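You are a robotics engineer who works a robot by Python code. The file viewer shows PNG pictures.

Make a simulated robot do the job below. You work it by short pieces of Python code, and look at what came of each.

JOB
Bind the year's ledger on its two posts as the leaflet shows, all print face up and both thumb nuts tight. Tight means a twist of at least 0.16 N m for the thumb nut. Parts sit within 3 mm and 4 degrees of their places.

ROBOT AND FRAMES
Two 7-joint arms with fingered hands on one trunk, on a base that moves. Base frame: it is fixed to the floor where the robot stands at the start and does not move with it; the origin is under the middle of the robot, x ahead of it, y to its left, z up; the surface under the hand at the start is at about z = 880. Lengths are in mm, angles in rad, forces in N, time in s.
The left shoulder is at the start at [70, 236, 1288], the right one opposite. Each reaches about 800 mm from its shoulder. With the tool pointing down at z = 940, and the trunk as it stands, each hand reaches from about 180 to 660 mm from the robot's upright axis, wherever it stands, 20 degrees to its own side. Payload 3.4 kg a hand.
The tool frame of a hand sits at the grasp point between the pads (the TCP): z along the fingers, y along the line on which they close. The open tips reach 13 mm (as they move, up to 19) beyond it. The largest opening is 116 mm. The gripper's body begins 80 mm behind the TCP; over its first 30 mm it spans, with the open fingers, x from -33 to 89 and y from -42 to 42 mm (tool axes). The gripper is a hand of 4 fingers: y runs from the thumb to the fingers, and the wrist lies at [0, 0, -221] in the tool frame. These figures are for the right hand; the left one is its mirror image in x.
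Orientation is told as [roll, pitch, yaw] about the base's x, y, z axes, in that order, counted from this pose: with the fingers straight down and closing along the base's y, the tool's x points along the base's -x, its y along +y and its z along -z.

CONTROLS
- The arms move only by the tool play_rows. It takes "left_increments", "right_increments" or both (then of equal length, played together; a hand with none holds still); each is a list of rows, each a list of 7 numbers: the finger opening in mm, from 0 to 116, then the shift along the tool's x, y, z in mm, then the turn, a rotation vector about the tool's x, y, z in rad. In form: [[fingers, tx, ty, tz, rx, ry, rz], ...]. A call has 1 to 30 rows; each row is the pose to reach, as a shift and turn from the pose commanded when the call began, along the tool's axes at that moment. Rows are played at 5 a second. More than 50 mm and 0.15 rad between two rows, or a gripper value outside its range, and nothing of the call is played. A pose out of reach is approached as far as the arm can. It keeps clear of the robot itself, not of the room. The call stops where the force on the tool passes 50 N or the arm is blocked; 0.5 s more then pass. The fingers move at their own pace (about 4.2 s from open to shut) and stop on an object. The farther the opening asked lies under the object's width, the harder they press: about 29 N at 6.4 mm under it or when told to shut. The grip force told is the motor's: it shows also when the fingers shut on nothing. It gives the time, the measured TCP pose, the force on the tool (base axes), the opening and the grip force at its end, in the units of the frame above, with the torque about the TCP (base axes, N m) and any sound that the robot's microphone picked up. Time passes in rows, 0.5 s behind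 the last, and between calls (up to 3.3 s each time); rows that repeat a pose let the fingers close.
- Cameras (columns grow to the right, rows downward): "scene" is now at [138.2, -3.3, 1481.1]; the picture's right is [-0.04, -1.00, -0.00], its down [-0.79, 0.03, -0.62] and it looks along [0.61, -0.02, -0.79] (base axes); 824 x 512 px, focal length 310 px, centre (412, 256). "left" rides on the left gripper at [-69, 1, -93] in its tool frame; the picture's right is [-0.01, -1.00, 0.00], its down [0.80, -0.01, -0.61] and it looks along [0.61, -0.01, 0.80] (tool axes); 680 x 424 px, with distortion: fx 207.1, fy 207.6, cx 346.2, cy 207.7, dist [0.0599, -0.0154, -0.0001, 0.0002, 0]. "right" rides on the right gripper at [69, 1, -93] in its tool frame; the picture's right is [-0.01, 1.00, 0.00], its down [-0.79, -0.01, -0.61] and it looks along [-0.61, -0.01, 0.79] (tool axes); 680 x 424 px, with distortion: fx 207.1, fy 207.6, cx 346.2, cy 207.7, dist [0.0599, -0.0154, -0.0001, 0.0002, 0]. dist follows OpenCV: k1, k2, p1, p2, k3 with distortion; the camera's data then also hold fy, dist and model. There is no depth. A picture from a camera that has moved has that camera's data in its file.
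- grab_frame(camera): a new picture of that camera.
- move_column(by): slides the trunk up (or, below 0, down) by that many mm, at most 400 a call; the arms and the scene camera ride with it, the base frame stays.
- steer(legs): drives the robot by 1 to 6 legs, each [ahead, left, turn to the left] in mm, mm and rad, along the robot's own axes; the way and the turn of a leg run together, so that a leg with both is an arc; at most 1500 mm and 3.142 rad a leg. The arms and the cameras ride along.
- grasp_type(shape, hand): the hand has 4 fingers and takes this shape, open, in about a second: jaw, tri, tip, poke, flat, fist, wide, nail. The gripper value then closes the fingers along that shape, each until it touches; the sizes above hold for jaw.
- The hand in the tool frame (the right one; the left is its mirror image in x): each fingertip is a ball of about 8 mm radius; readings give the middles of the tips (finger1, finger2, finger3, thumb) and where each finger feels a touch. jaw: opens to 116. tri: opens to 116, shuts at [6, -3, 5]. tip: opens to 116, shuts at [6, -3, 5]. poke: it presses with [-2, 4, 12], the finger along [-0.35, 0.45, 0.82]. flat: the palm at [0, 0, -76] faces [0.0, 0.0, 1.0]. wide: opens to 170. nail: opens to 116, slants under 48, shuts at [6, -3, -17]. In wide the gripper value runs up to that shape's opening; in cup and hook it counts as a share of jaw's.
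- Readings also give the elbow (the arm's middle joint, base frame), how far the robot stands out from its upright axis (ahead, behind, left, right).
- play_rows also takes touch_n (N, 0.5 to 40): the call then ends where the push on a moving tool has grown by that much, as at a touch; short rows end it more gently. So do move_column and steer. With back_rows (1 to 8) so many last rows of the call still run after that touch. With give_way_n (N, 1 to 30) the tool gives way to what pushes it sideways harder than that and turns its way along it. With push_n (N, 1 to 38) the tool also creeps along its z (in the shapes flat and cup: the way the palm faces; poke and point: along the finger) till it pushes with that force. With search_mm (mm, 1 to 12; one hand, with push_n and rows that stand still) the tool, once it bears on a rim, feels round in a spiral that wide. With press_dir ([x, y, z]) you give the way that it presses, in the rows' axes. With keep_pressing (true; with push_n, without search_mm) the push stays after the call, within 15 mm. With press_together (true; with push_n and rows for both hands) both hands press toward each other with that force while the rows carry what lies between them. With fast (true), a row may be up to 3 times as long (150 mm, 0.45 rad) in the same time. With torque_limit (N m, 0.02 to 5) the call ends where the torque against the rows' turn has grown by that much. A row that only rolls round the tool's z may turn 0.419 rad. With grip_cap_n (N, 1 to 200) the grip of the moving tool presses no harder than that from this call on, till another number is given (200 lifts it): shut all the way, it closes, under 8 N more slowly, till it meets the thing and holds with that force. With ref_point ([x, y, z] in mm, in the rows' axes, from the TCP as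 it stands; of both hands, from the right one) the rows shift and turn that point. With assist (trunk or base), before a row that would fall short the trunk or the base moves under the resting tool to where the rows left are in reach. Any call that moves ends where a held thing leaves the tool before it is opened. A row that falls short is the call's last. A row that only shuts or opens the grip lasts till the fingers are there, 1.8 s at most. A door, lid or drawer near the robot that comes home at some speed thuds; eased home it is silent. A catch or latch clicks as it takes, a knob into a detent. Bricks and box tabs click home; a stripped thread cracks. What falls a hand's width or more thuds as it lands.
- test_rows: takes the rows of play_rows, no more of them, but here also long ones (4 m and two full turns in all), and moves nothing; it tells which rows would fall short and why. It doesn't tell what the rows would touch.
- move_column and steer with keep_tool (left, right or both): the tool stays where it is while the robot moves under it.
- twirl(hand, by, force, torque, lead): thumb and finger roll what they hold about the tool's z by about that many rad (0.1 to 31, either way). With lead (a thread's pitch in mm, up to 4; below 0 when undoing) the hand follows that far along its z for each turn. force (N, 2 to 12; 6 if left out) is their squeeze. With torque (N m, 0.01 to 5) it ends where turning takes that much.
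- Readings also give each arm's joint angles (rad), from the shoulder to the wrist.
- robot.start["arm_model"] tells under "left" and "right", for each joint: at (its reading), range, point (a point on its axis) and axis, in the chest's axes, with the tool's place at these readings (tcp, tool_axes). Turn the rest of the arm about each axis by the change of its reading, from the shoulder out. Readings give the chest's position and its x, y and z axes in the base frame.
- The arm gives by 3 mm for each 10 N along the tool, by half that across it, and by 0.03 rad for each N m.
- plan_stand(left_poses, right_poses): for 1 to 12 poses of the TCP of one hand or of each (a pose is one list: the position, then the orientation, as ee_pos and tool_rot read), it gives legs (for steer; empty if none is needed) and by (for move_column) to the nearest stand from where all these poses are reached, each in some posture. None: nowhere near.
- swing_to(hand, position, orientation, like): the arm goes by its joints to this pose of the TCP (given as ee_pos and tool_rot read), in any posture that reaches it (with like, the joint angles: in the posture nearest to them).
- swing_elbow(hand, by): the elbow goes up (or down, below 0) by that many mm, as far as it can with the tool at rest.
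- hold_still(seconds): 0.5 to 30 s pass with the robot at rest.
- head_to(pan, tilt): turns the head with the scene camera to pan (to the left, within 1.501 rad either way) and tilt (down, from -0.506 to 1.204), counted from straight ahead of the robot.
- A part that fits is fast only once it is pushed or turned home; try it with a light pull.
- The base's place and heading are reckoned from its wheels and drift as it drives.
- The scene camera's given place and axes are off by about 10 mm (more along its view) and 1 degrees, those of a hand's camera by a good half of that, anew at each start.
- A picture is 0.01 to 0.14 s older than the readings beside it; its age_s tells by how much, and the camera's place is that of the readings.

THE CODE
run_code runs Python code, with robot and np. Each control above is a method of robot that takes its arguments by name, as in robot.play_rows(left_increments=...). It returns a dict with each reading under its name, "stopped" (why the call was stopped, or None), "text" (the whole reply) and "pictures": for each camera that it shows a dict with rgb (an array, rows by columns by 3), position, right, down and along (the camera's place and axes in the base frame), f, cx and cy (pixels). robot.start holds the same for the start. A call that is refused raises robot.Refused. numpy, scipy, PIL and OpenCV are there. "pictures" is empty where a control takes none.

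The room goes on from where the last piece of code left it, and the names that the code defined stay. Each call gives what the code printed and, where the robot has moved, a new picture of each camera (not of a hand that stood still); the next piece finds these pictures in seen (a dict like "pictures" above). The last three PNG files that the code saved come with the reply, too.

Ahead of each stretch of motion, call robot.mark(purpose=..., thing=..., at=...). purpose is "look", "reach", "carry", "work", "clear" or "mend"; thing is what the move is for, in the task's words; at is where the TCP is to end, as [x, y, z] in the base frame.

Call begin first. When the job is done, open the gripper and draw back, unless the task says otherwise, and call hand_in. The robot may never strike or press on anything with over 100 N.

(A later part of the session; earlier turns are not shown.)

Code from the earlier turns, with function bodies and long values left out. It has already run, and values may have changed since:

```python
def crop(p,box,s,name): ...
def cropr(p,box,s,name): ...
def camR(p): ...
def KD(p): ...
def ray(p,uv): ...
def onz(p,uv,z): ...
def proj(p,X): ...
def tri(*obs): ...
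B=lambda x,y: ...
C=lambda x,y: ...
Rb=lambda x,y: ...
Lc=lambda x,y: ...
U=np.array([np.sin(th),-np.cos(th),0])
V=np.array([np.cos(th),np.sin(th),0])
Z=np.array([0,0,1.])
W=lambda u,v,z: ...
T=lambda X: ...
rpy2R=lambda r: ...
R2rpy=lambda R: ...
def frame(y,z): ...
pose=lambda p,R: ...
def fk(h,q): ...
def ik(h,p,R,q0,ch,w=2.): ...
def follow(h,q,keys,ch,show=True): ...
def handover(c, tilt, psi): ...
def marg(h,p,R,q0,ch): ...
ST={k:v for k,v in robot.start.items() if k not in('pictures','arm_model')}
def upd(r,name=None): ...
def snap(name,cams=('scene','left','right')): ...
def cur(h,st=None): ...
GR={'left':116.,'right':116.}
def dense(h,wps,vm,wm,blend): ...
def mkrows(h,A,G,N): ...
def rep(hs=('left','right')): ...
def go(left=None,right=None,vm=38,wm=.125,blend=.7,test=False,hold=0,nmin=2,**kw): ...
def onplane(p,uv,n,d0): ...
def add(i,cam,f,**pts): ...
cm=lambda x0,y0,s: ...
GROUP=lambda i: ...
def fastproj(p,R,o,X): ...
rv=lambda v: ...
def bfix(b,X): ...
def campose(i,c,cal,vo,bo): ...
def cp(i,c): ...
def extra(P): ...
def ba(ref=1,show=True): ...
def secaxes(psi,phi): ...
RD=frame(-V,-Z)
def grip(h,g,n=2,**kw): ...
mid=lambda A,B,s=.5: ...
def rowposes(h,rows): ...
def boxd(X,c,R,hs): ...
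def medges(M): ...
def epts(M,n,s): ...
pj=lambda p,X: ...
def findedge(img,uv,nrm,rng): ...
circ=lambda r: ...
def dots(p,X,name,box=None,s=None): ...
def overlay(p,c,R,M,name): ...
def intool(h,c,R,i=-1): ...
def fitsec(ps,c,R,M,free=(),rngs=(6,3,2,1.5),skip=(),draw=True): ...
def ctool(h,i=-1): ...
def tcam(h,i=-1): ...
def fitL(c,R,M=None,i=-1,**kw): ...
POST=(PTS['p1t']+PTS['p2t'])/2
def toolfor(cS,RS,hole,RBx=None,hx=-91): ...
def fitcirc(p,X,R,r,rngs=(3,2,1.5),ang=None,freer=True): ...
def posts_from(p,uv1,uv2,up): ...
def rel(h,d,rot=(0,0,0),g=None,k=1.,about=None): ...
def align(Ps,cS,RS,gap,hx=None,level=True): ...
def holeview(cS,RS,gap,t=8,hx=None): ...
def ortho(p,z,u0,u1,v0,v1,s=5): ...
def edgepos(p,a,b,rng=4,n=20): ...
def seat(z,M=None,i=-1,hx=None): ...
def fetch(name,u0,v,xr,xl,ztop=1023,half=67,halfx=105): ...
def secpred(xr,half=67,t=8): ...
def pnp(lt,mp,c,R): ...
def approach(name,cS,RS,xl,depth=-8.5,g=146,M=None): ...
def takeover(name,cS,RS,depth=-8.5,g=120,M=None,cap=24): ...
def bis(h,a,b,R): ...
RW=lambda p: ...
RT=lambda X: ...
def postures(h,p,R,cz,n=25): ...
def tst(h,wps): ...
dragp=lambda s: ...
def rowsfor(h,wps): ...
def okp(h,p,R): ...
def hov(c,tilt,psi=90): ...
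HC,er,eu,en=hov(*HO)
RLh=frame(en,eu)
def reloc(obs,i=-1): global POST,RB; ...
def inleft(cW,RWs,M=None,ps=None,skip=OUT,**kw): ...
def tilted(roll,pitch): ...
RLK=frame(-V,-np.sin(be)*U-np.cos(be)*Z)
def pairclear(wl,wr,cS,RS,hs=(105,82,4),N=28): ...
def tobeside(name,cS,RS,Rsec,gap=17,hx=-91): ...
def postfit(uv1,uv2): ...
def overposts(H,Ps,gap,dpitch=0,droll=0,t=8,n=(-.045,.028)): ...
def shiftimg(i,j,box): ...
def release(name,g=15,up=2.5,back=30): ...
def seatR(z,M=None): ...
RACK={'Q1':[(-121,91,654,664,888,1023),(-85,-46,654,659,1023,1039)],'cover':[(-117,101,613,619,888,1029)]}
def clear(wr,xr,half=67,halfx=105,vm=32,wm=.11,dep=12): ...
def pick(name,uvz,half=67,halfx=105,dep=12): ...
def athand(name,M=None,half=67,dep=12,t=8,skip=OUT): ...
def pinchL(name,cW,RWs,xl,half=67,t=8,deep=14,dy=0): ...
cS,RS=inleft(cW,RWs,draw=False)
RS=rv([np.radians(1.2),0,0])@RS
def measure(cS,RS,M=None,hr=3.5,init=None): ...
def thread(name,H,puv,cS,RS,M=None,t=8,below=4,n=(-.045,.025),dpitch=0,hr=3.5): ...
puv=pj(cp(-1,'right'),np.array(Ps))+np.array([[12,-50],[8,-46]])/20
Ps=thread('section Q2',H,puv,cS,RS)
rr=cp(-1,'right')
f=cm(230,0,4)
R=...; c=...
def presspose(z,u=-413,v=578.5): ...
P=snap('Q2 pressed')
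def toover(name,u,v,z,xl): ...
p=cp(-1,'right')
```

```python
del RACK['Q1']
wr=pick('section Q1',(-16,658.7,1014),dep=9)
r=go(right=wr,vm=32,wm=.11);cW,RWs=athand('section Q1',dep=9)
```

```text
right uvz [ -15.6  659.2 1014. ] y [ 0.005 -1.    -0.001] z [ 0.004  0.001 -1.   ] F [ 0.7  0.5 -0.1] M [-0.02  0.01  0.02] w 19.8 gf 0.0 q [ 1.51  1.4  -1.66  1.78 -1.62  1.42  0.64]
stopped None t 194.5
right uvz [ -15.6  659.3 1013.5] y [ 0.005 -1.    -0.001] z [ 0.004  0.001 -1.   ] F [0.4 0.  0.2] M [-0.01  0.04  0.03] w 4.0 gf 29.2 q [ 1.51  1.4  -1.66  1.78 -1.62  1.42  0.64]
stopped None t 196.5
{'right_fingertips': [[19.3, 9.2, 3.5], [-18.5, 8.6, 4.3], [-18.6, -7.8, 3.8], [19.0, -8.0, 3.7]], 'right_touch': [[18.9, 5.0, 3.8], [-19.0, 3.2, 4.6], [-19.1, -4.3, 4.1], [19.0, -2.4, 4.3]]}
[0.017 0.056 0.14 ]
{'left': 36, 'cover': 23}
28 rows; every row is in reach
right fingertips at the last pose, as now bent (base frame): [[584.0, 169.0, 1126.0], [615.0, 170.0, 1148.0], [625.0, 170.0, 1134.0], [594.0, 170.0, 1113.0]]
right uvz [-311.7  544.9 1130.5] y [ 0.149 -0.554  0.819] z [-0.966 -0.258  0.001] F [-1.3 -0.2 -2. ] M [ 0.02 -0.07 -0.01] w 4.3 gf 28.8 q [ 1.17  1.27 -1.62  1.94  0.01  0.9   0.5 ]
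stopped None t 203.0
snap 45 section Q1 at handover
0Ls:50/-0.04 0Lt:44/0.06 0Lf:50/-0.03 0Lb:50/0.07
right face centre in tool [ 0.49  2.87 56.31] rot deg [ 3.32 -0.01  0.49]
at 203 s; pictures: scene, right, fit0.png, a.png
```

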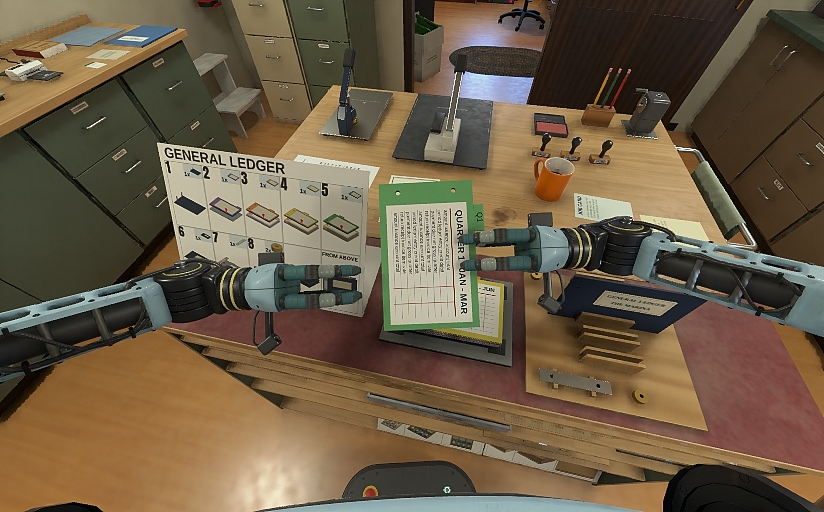

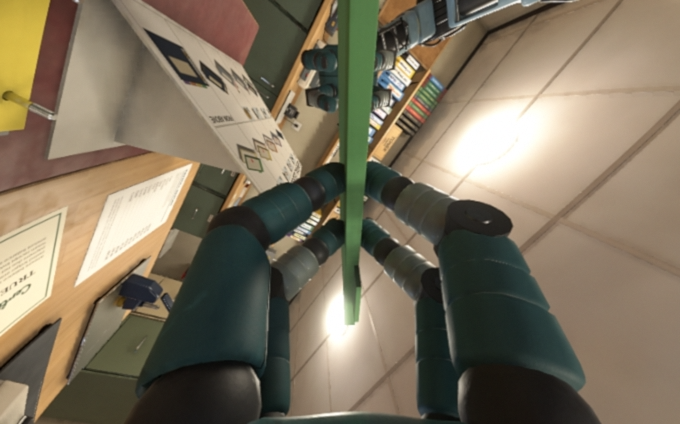

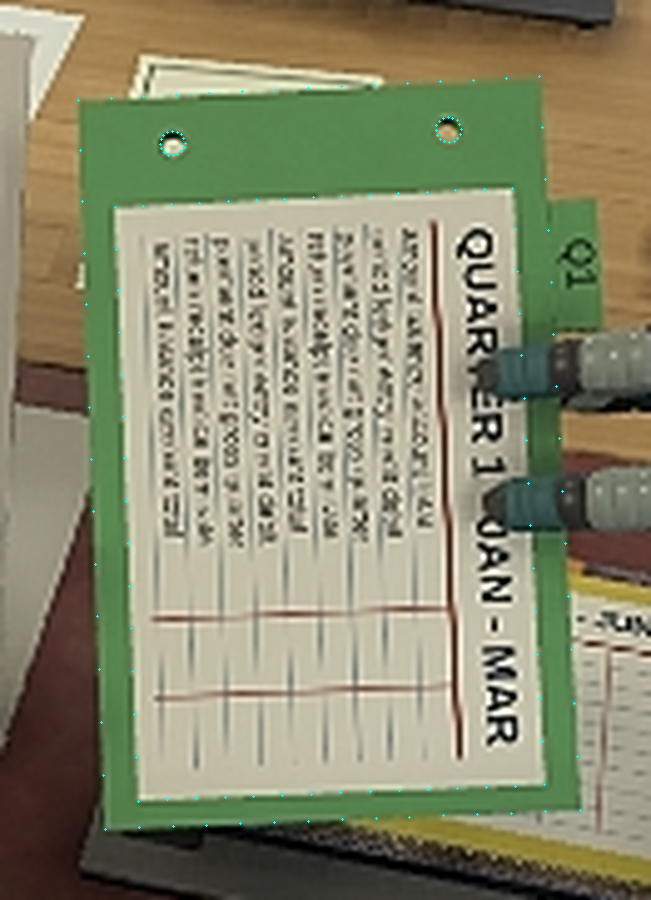

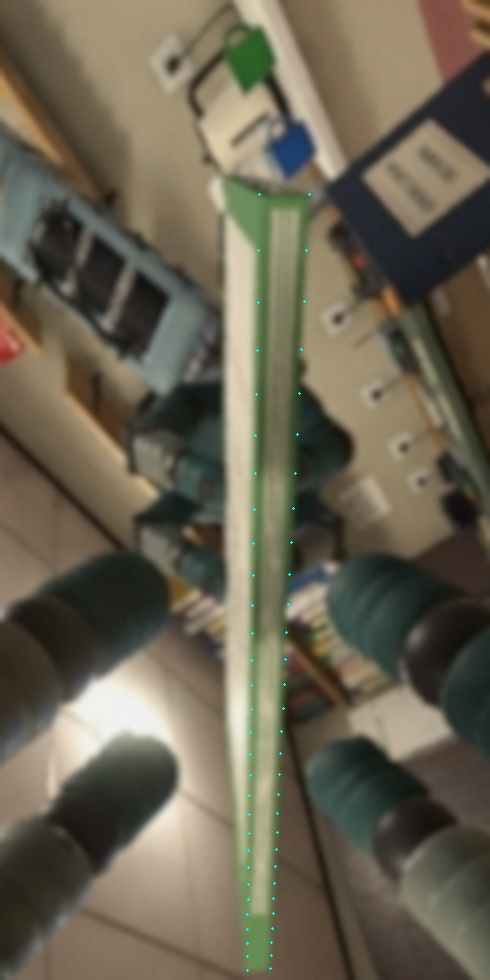

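```python
pinchL('section Q1',cW,RWs,32,deep=13)
cS,RS=inleft(cW,RWs,draw=False)
RS=rv([np.radians(1.4),0,0])@RS
P=tobeside('section Q1',cS,RS,tilted(4.2,.3))
H,R2=measure(cS,RS);Ps=postfit(*pj(cp(-1,'right'),np.array(Ps)))
```

```text
left uvz [-415.6  492.5 1108.4] y [ 0.074 -0.569  0.819] z [0.975 0.213 0.059] F [-0.2  1.   0.1] M [ 0.    0.02 -0.02] w 19.7 gf 0.1 q [ 1.04  1.05 -1.59  1.98  0.06  0.71  0.36]
stopped None t 204.8
left uvz [-415.4  492.6 1108.5] y [ 0.077 -0.57   0.818] z [0.975 0.214 0.058] F [ 0.9  0.9 -0.2] M [ 0.07 -0.03 -0.01] w 4.2 gf 29.1 q [ 1.04  1.05 -1.59  1.98  0.06  0.71  0.36]
stopped None t 206.2
{'left_fingertips': [[-18.7, 8.7, 3.8], [19.6, 7.9, 3.9], [18.9, -9.0, 3.6], [-19.0, -8.0, 4.1]], 'left_touch': [[-19.4, 4.4, 4.1], [19.0, 4.2, 4.3], [18.8, -3.6, 4.3], [-19.0, -4.4, 4.5]]}
right uvz [-311.2  545.4 1130.4] y [ 0.149 -0.551  0.821] z [-0.966 -0.26   0.001] F [-0.4 -0.9 -1.4] M [-0.06 -0.07  0.03] w 4.3 gf 28.7 q [ 1.17  1.27 -1.62  1.94  0.02  0.9   0.5 ]
stopped None t 206.2
right uvz [-310.9  545.6 1130.5] y [ 0.149 -0.555  0.819] z [-0.966 -0.258  0.001] F [ 0.3 -0.8 -0.5] M [ 0.01  0.   -0.02] w 20.9 gf 0.1 q [ 1.17  1.27 -1.62  1.94  0.02  0.91  0.5 ]
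stopped None t 208.1
{'right_fingertips': [[18.7, 17.7, 5.2], [-18.7, 18.1, 4.4], [-18.1, -18.3, 4.3], [19.5, -17.8, 4.4]]}
snap 46 section Q1 in left
0Ls:50/-0.03 0Lt:40/0.03 0Lf:50/-0.02 0Lb:41/0.02
in left [31.6  0.2 57.9] [ 3.89 -0.23 -1.15]
[-1, -1, 3, 21, 33, 35, 31, 32, 38, 49, 60, 67, 70, 72, 75, 79, 84, 90, 98, 108, 114, 114, 106, 93, 76, 57, 46, 43] u range -479.0 -180.0
left uvz [-255.1  524.4  966.2] y [-0.052 -0.088  0.995] z [-0.007  0.996  0.088] F [ 0.4 -0.7  0. ] M [-0.13 -0.04 -0.02] w 4.8 gf 29.3 q [-0.11 -0.09 -1.2   1.39  1.23  0.99 -1.3 ]
right uvz [-419.6  579.9 1019. ] y [ 0.    -1.     0.004] z [-0.169 -0.004 -0.986] F [-0.2 -0.5  0. ] M [0.   0.   0.02] w 20.9 gf 0.1 q [ 1.71  0.38 -1.88  1.67 -1.45  1.13  1.51]
stopped None t 213.7
[-499.536  133.67  1018.3  ] [ -89.43   535.689 1315.   ] [[-18.6, 3.8, 3.9], [18.8, 4.3, 4.0], [19.3, -3.8, 4.0], [-19.3, -3.4, 4.5]]
snap 47 section Q1 beside posts
0spine:48/-0.04 0top:3/0.40 0bot:7/0.11 0Ls:50/0.03 0Lt:4/-0.23 0Lb:0/-0.60
kin [-377.6  582.2  963.4] [-0.23 -4.12 -0.06]
right [-376.9  579.6  961.6] [-0.69 -5.32  0.26]
[(array([-90.84, -39.86,   0.  ]), 3.54, 49), (array([-90.85,  40.  ,   0.  ]), 3.49, 47)]
holes [-376.93  539.66  961.85] [-377.13  619.65  960.88]
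posts [-407.99  541.43  944.8 ] [-408.08  621.43  944.8 ]
at 214 s; pictures: scene, right, left, a.png, posts.png
```

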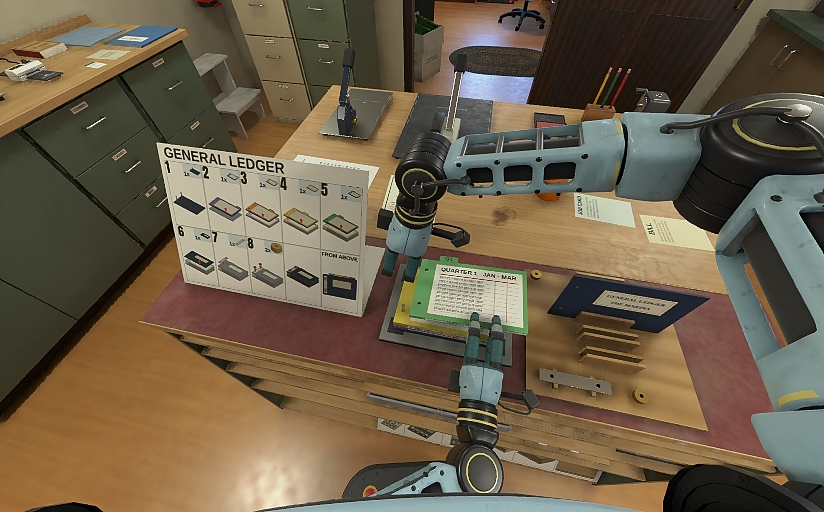

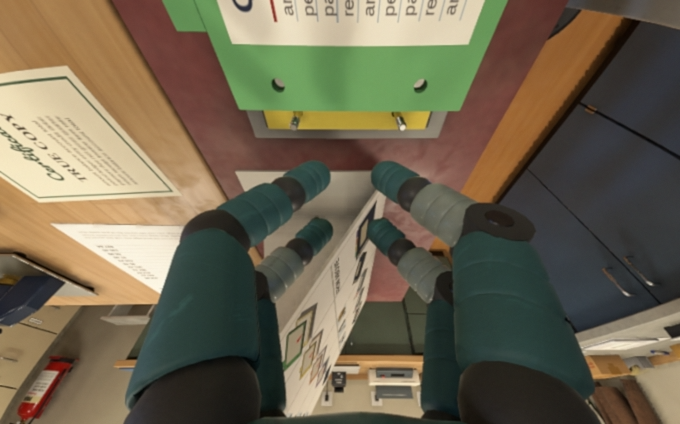

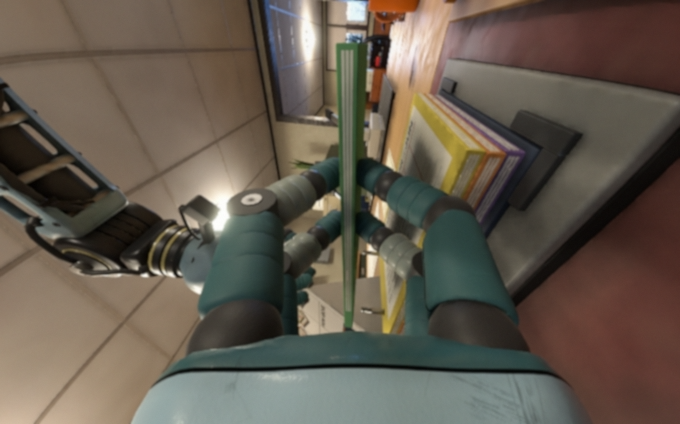

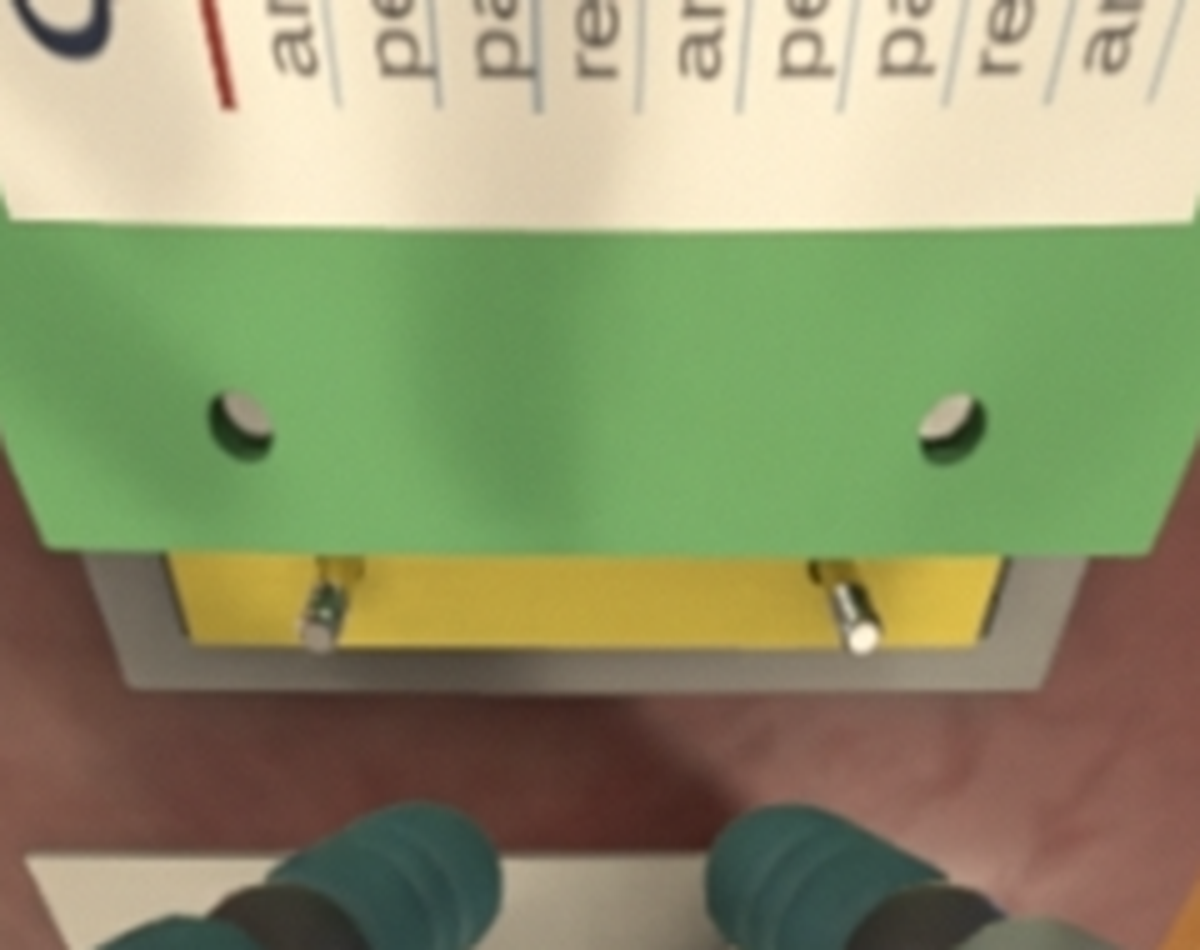

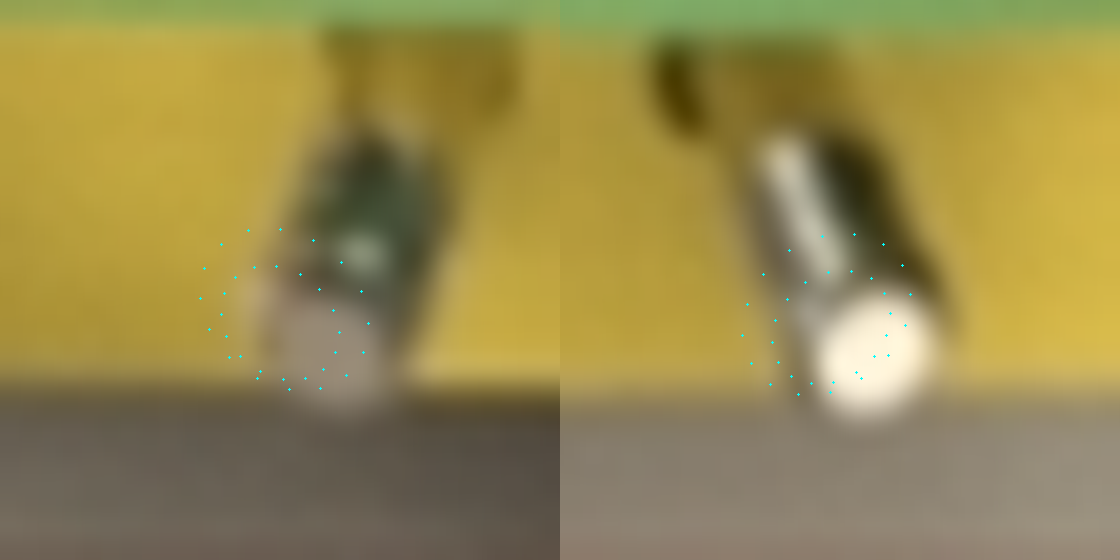

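```python
puv=pj(cp(-1,'right'),np.array(Ps))+np.array([[42,27],[47,29]])/20
Ps=thread('section Q1',H,puv,cS,RS,below=2.5,n=(-.075,.015))
```

```text
posts [-408.798  539.816  945.243] [-408.918  619.816  945.243]
shift [-32.13   0.22  -4.62] yaw deg -0.05
left uvz [-289.4  522.9  961.9] y [-0.052 -0.086  0.995] z [-0.005  0.996  0.086] F [ 0.3 -0.2  0.5] M [-0.08 -0.04 -0.02] w 4.8 gf 28.9 q [-0.11  0.01 -1.18  1.48  1.26  0.97 -1.28]
stopped None t 215.9
snap 48 section Q1 over posts
0spine:49/0.00 0top:7/0.01 0bot:19/0.08 0Ls:50/0.04 0Lt:13/0.12 0Lb:15/-0.11
kin [-411.8  581.   958.9] [-0.34 -4.12 -0.18]
right [-409.7  578.7  956.4] [-1.34 -4.24  0.56]
[(array([-91.02, -39.84,   0.  ]), 3.3, 38), (array([-90.77,  40.19,  -0.  ]), 3.34, 49)]
holes [-409.65  538.85  957.36] [-410.    618.82  955.48]
image shift [-0.924 -0.476]
shift [  0.61   1.4  -13.92] yaw deg -0.13
left uvz [-287.4  525.2  953.5] y [-0.053 -0.082  0.995] z [-0.007  0.997  0.082] F [ 0.5 -1.9  0.9] M [-0.18 -0.05  0.01] w 4.8 gf 28.9 q [-0.1   0.   -1.18  1.44  1.25  0.97 -1.25]
stopped stopped in row 9 (left hand): the force on the tool changed by as much as was asked; the commanded pose now lies on the row's line, as far along as the tool got t 218.2
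snap 49 section Q1 threaded
at 218 s; pictures: scene, left, a.png, b.png
```

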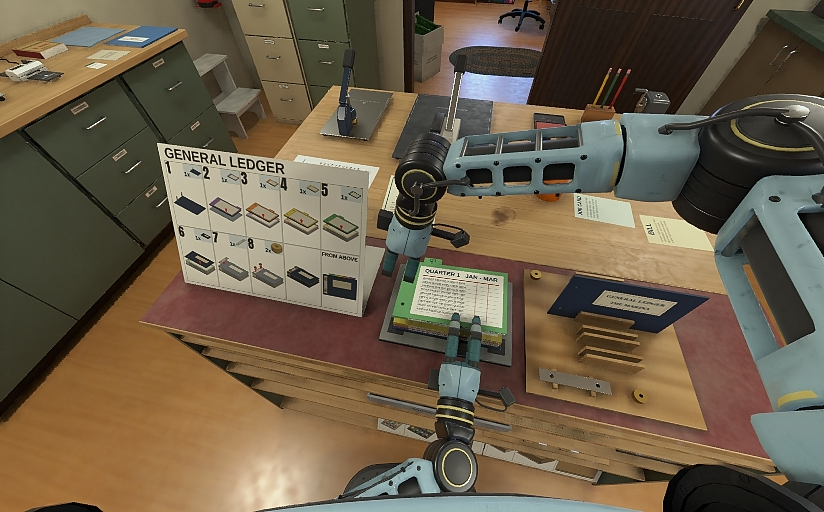

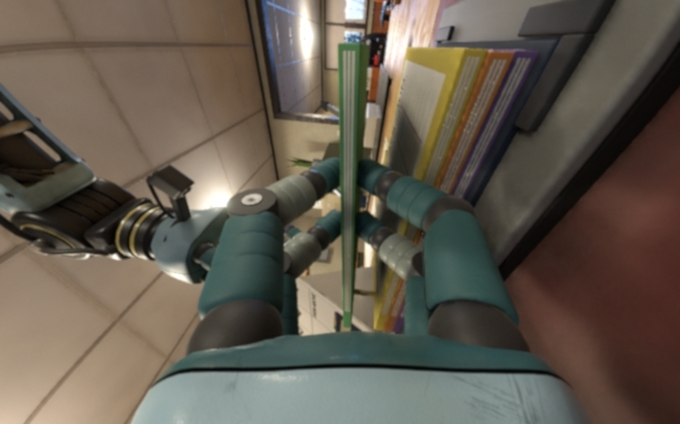

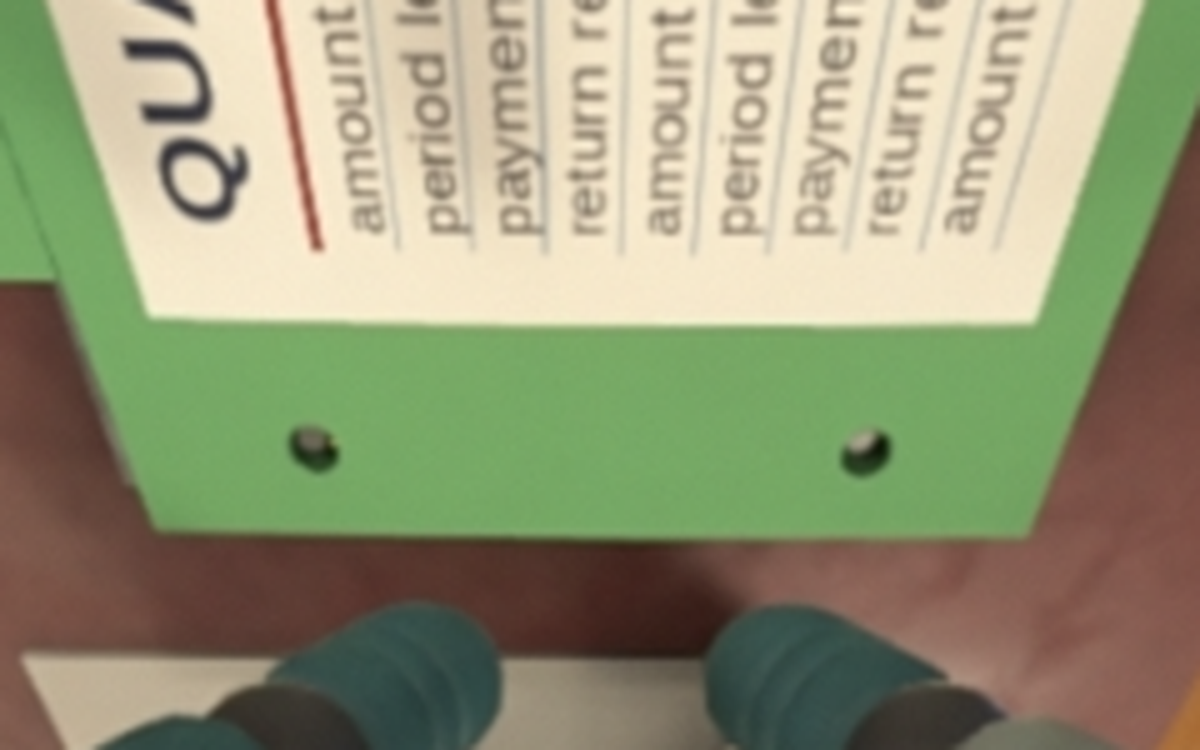

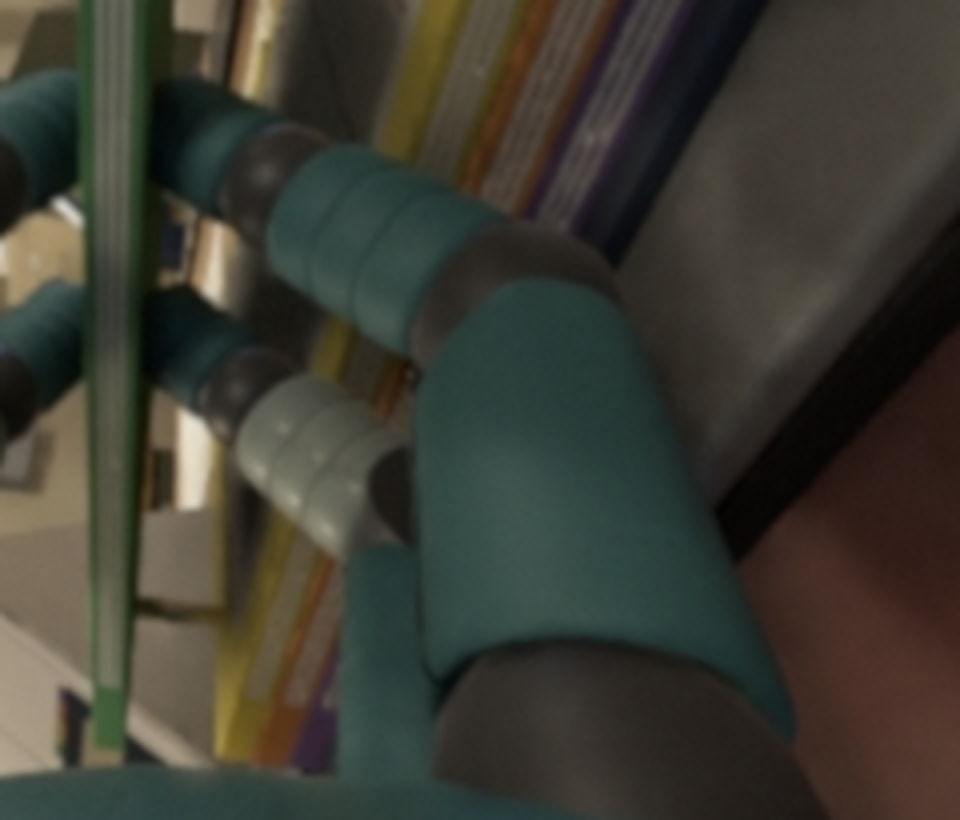

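```python
H,R2=measure(cS,RS);zf=(H[0][2]+H[1][2])/2
robot.mark(purpose='work',thing='section Q1 (press home)',at=list(presspose(936)))
r=go(right=[(presspose(zf+2.5,u=-412),RLK,4)],vm=14)
r=go(left=[rel('left',(0,-1.5,3),g=14)],right=[rel('right',(0,0,-7.5))],vm=1.5,touch_n=8)
P=snap('Q1 held down');crop(P['right'],(230,100,470,220),5,'a.png');crop(P['left'],(320,0,600,345),3,'b.png')
```

```text
0spine:48/-0.02 0top:8/0.51 0bot:18/0.09 0Ls:50/0.01 0Lt:11/0.12 0Lb:14/-0.13
kin [-409.9  582.9  950.2] [-0.57 -4.18 -0.01]
right [-409.3  579.6  948.4] [-1.61 -3.71  0.66]
[(array([-90.8, -39.7,   0. ]), 3.41, 47), (array([-90.69,  40.19,  -0.  ]), 3.5, 47)]
holes [-409.11  539.85  949.3 ] [-409.71  619.82  947.03]
right uvz [-429.8  579.1  967.3] y [-0.002 -1.    -0.002] z [-0.17   0.002 -0.985] F [ 0.6 -0.6 -0.2] M [-0.01  0.02 -0.01] w 5.1 gf 0.1 q [ 1.61  0.31 -1.93  1.6  -1.53  1.05  1.52]
stopped None t 220.0
left uvz [-286.9  524.2  956.1] y [-0.05  -0.088  0.995] z [-0.006  0.996  0.088] F [-0.2 -2.8 -0.7] M [-0.09 -0.    0.05] w 13.2 gf 0.1 q [-0.1   0.   -1.18  1.45  1.25  0.97 -1.26]
right uvz [-430.1  579.7  961.8] y [ 0.001 -1.    -0.002] z [-0.169  0.002 -0.986] F [-0.2 -0.5  7.2] M [-0.08 -0.16 -0.03] w 4.6 gf 0.2 q [ 1.6   0.31 -1.94  1.58 -1.54  1.04  1.52]
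stopped None t 223.8
snap 50 Q1 held down
at 224 s; pictures: scene, right, left, a.png, b.png
```

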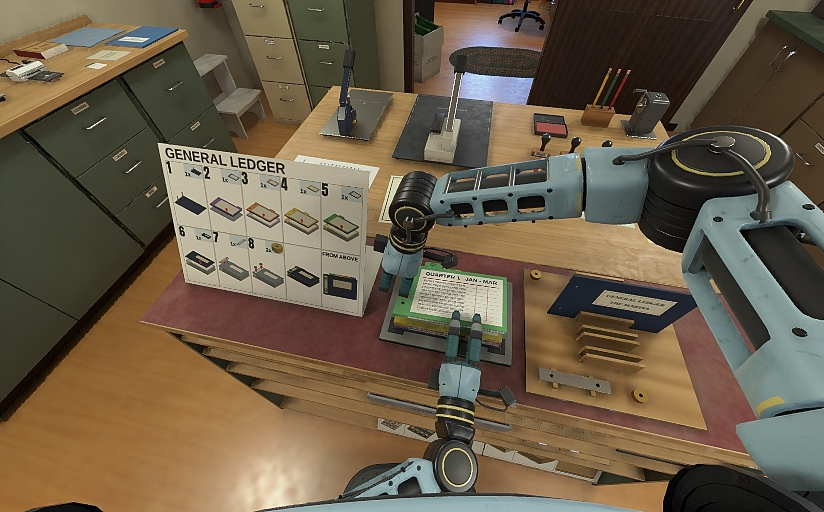

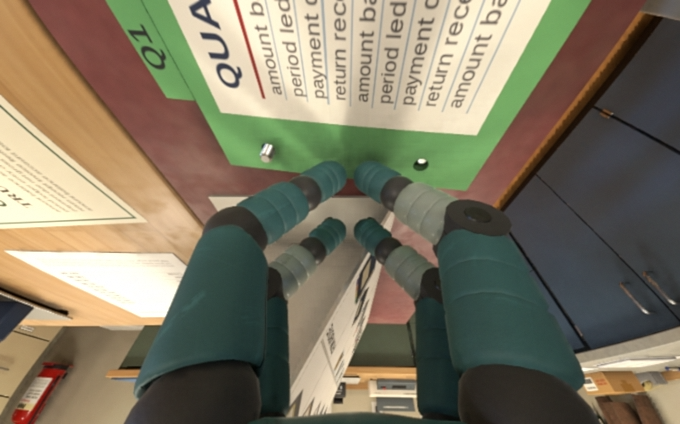

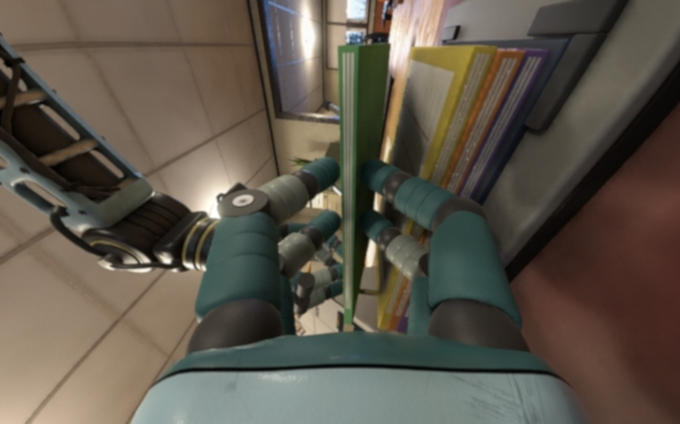

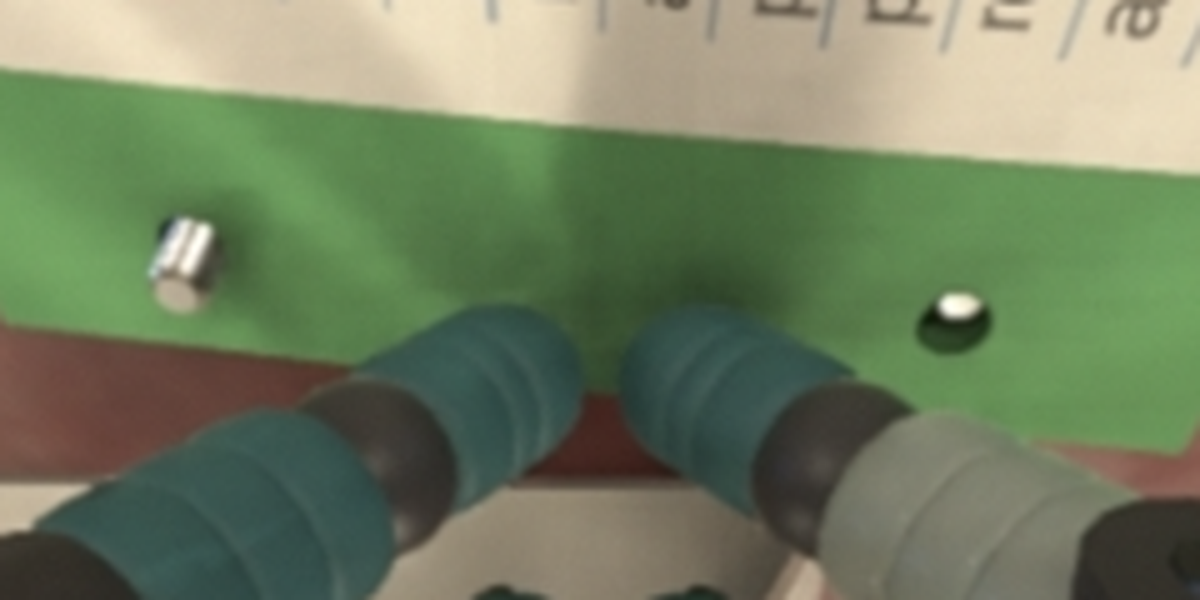

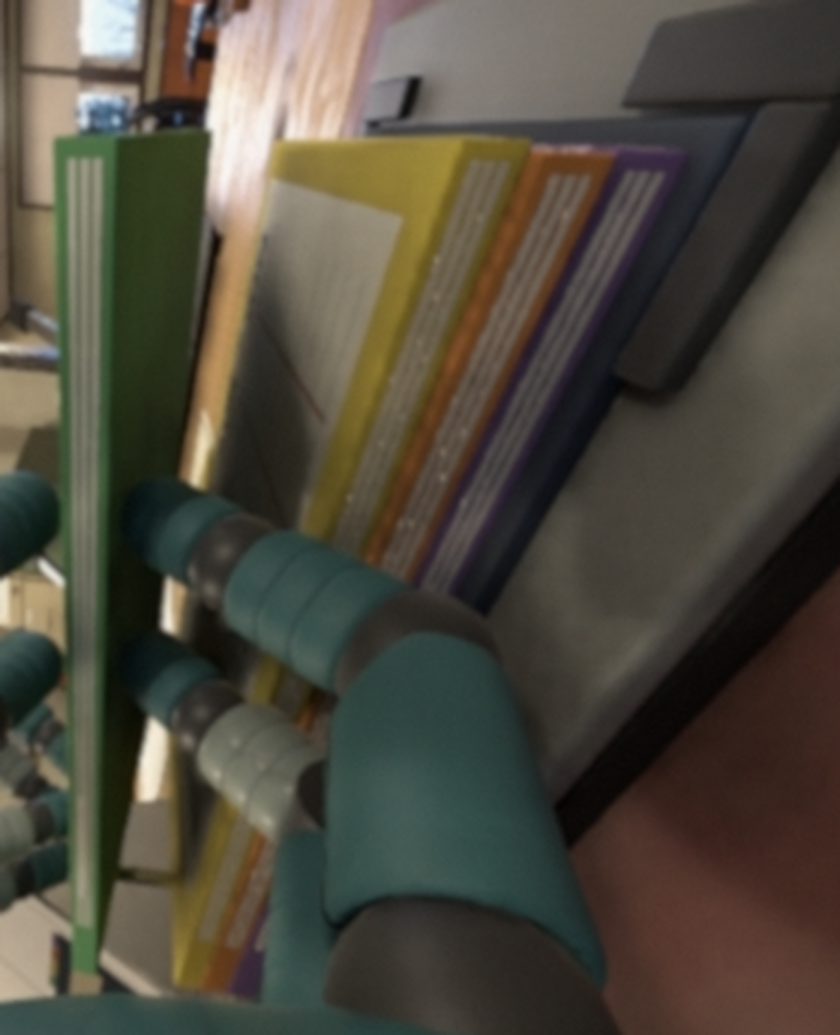

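```python
r=go(left=[rel('left',(0,-28,-2),g=14)],vm=6);rep(['right'])
r=go(right=[rel('right',(0,0,-9))],vm=2,touch_n=8)
P=snap('Q1 pressed');crop(P['left'],(320,0,600,345),3,'b.png');seatR(927.5)
```

```text
left uvz [-286.8  497.1  955.2] y [-0.052 -0.09   0.995] z [-0.005  0.996  0.09 ] F [-0.  -0.6  0.7] M [ 0.01  0.01 -0.01] w 13.4 gf 0.0 q [-0.16  0.04 -1.21  1.49  1.22  1.01 -1.26]
stopped None t 226.0
right uvz [-431.9  577.9  958.7] y [-0.002 -1.    -0.003] z [-0.17   0.003 -0.985] F [-0.3  0.  -0.7] M [ 0.01  0.   -0.02] w 4.6 gf 0.1 q [ 1.6   0.31 -1.94  1.59 -1.54  1.04  1.52]
stopped None t 226.0
right uvz [-430.9  580.5  950.6] y [-0.002 -1.    -0.004] z [-0.17   0.004 -0.985] F [ 0.2  0.  -0.7] M [-0.02  0.01  0.01] w 4.7 gf 0.0 q [ 1.58  0.3  -1.95  1.57 -1.56  1.02  1.52]
stopped None t 228.1
snap 51 Q1 pressed
0spine:13/-0.18 0top:8/0.50 0bot:5/0.66 0Ls:50/0.02 0Lt:9/-0.04 0Lb:9/-0.16
right holes at [-408.9  581.5  928.5] rot deg [-0.87  0.   -0.19]
0Ls:50/-0.00 0Lt:50/-0.01 0Lf:50/0.01 0Lb:40/-0.02
scene holes at [-409.2  581.2  928. ] rot deg [ 0.03  0.11 -0.6 ]
at 228 s; pictures: scene, right, left, b.png
```

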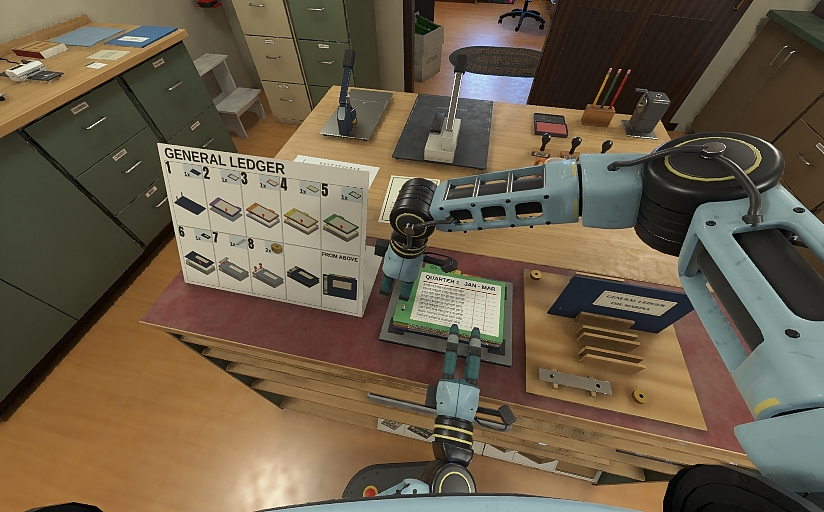

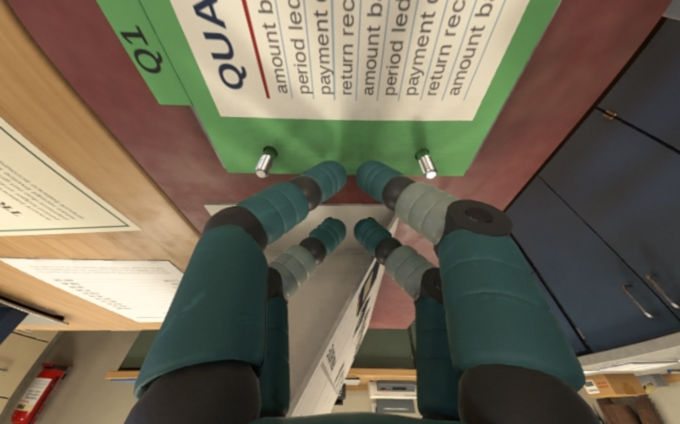

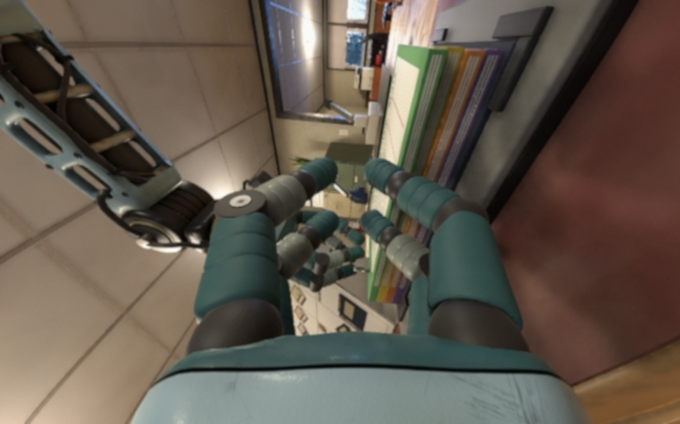

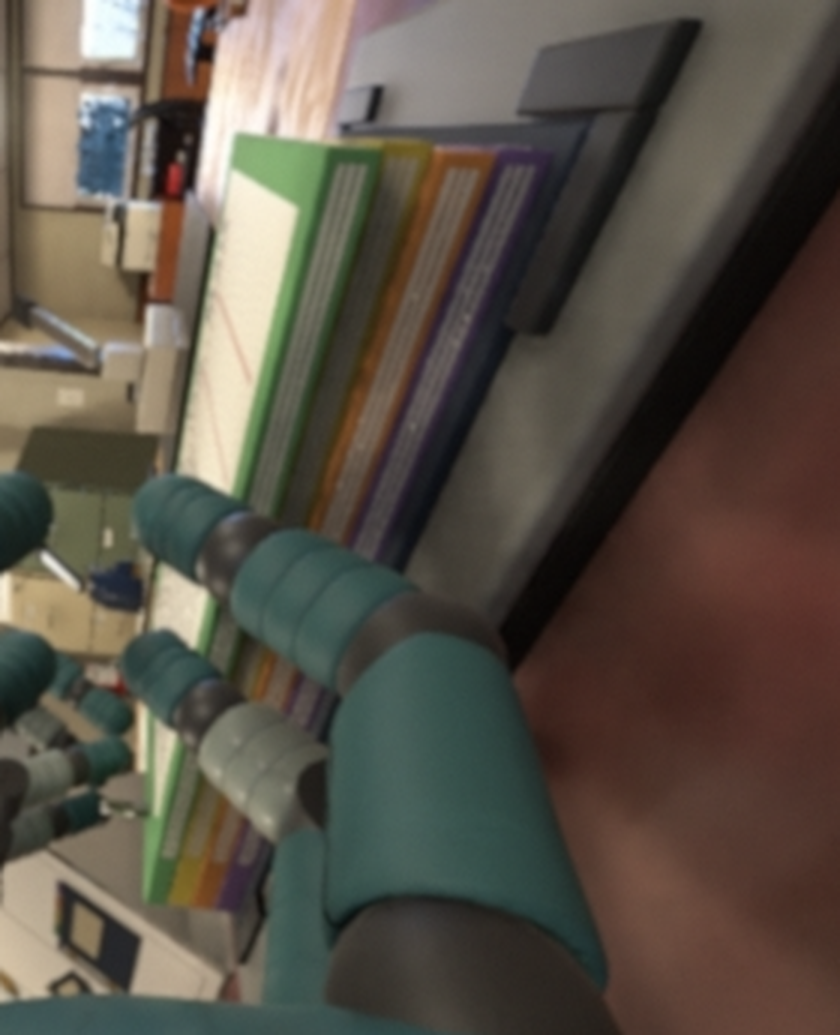

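```python
toover('front cover',-8,615.5,1017,55)
p=cp(-1,'right');print(T(ctool('right')[0]))
print('cover v',[edgepos(p,(a,v,1029),(b,v,1029),3) for a,b in[(-90,-40),(20,60)] for v in(613.4,617.3)],edgepos(p,(-116,614.5,1029),(-116,616.5,1029),5))
s=cp(44,'scene');crop(s,(530,260,730,345),7,'a.png')
dots(p,np.array([W(u,v,1029) for u in np.linspace(-116,100,30) for v in(613.4,617.3)]),'b.png',box=(280,0,420,320),s=3.5)
```

```text
20 rows; every row is in reach
left fingertips at the last pose, as now bent (base frame): [[533.0, 330.0, 1099.0], [564.0, 331.0, 1121.0], [581.0, 331.0, 1096.0], [551.0, 330.0, 1075.0]]
right fingertips at the last pose, as now bent (base frame): [[583.0, -162.0, 1048.0], [592.0, -125.0, 1048.0], [612.0, -130.0, 1048.0], [602.0, -167.0, 1049.0]]
left uvz [-463.2  456.1 1096.5] y [ 0.144 -0.555  0.819] z [0.967 0.257 0.003] F [0.3 0.3 0. ] M [ 0.   -0.01 -0.01] w 23.4 gf 0.2 q [ 1.1   1.27 -1.71  2.08  0.07  0.76  0.31]
right uvz [  -6.6  614.5 1052.3] y [-0.001 -1.     0.002] z [-0.007 -0.002 -1.   ] F [ 0.5 -0.3  0.8] M [-0.05  0.02 -0.01] w 20.6 gf 0.1 q [ 1.94  1.57 -1.98  1.98 -1.58  1.53  0.66]
stopped None t 232.5
[ 159.726  357.039 1285.3  ]
snap 52 over front cover
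[  -4.437  614.442 1052.674]
cover v [613.98, 617.8, 613.98, 617.85] -113.14
at 233 s; pictures: scene, right, left, a.png, b.png
```

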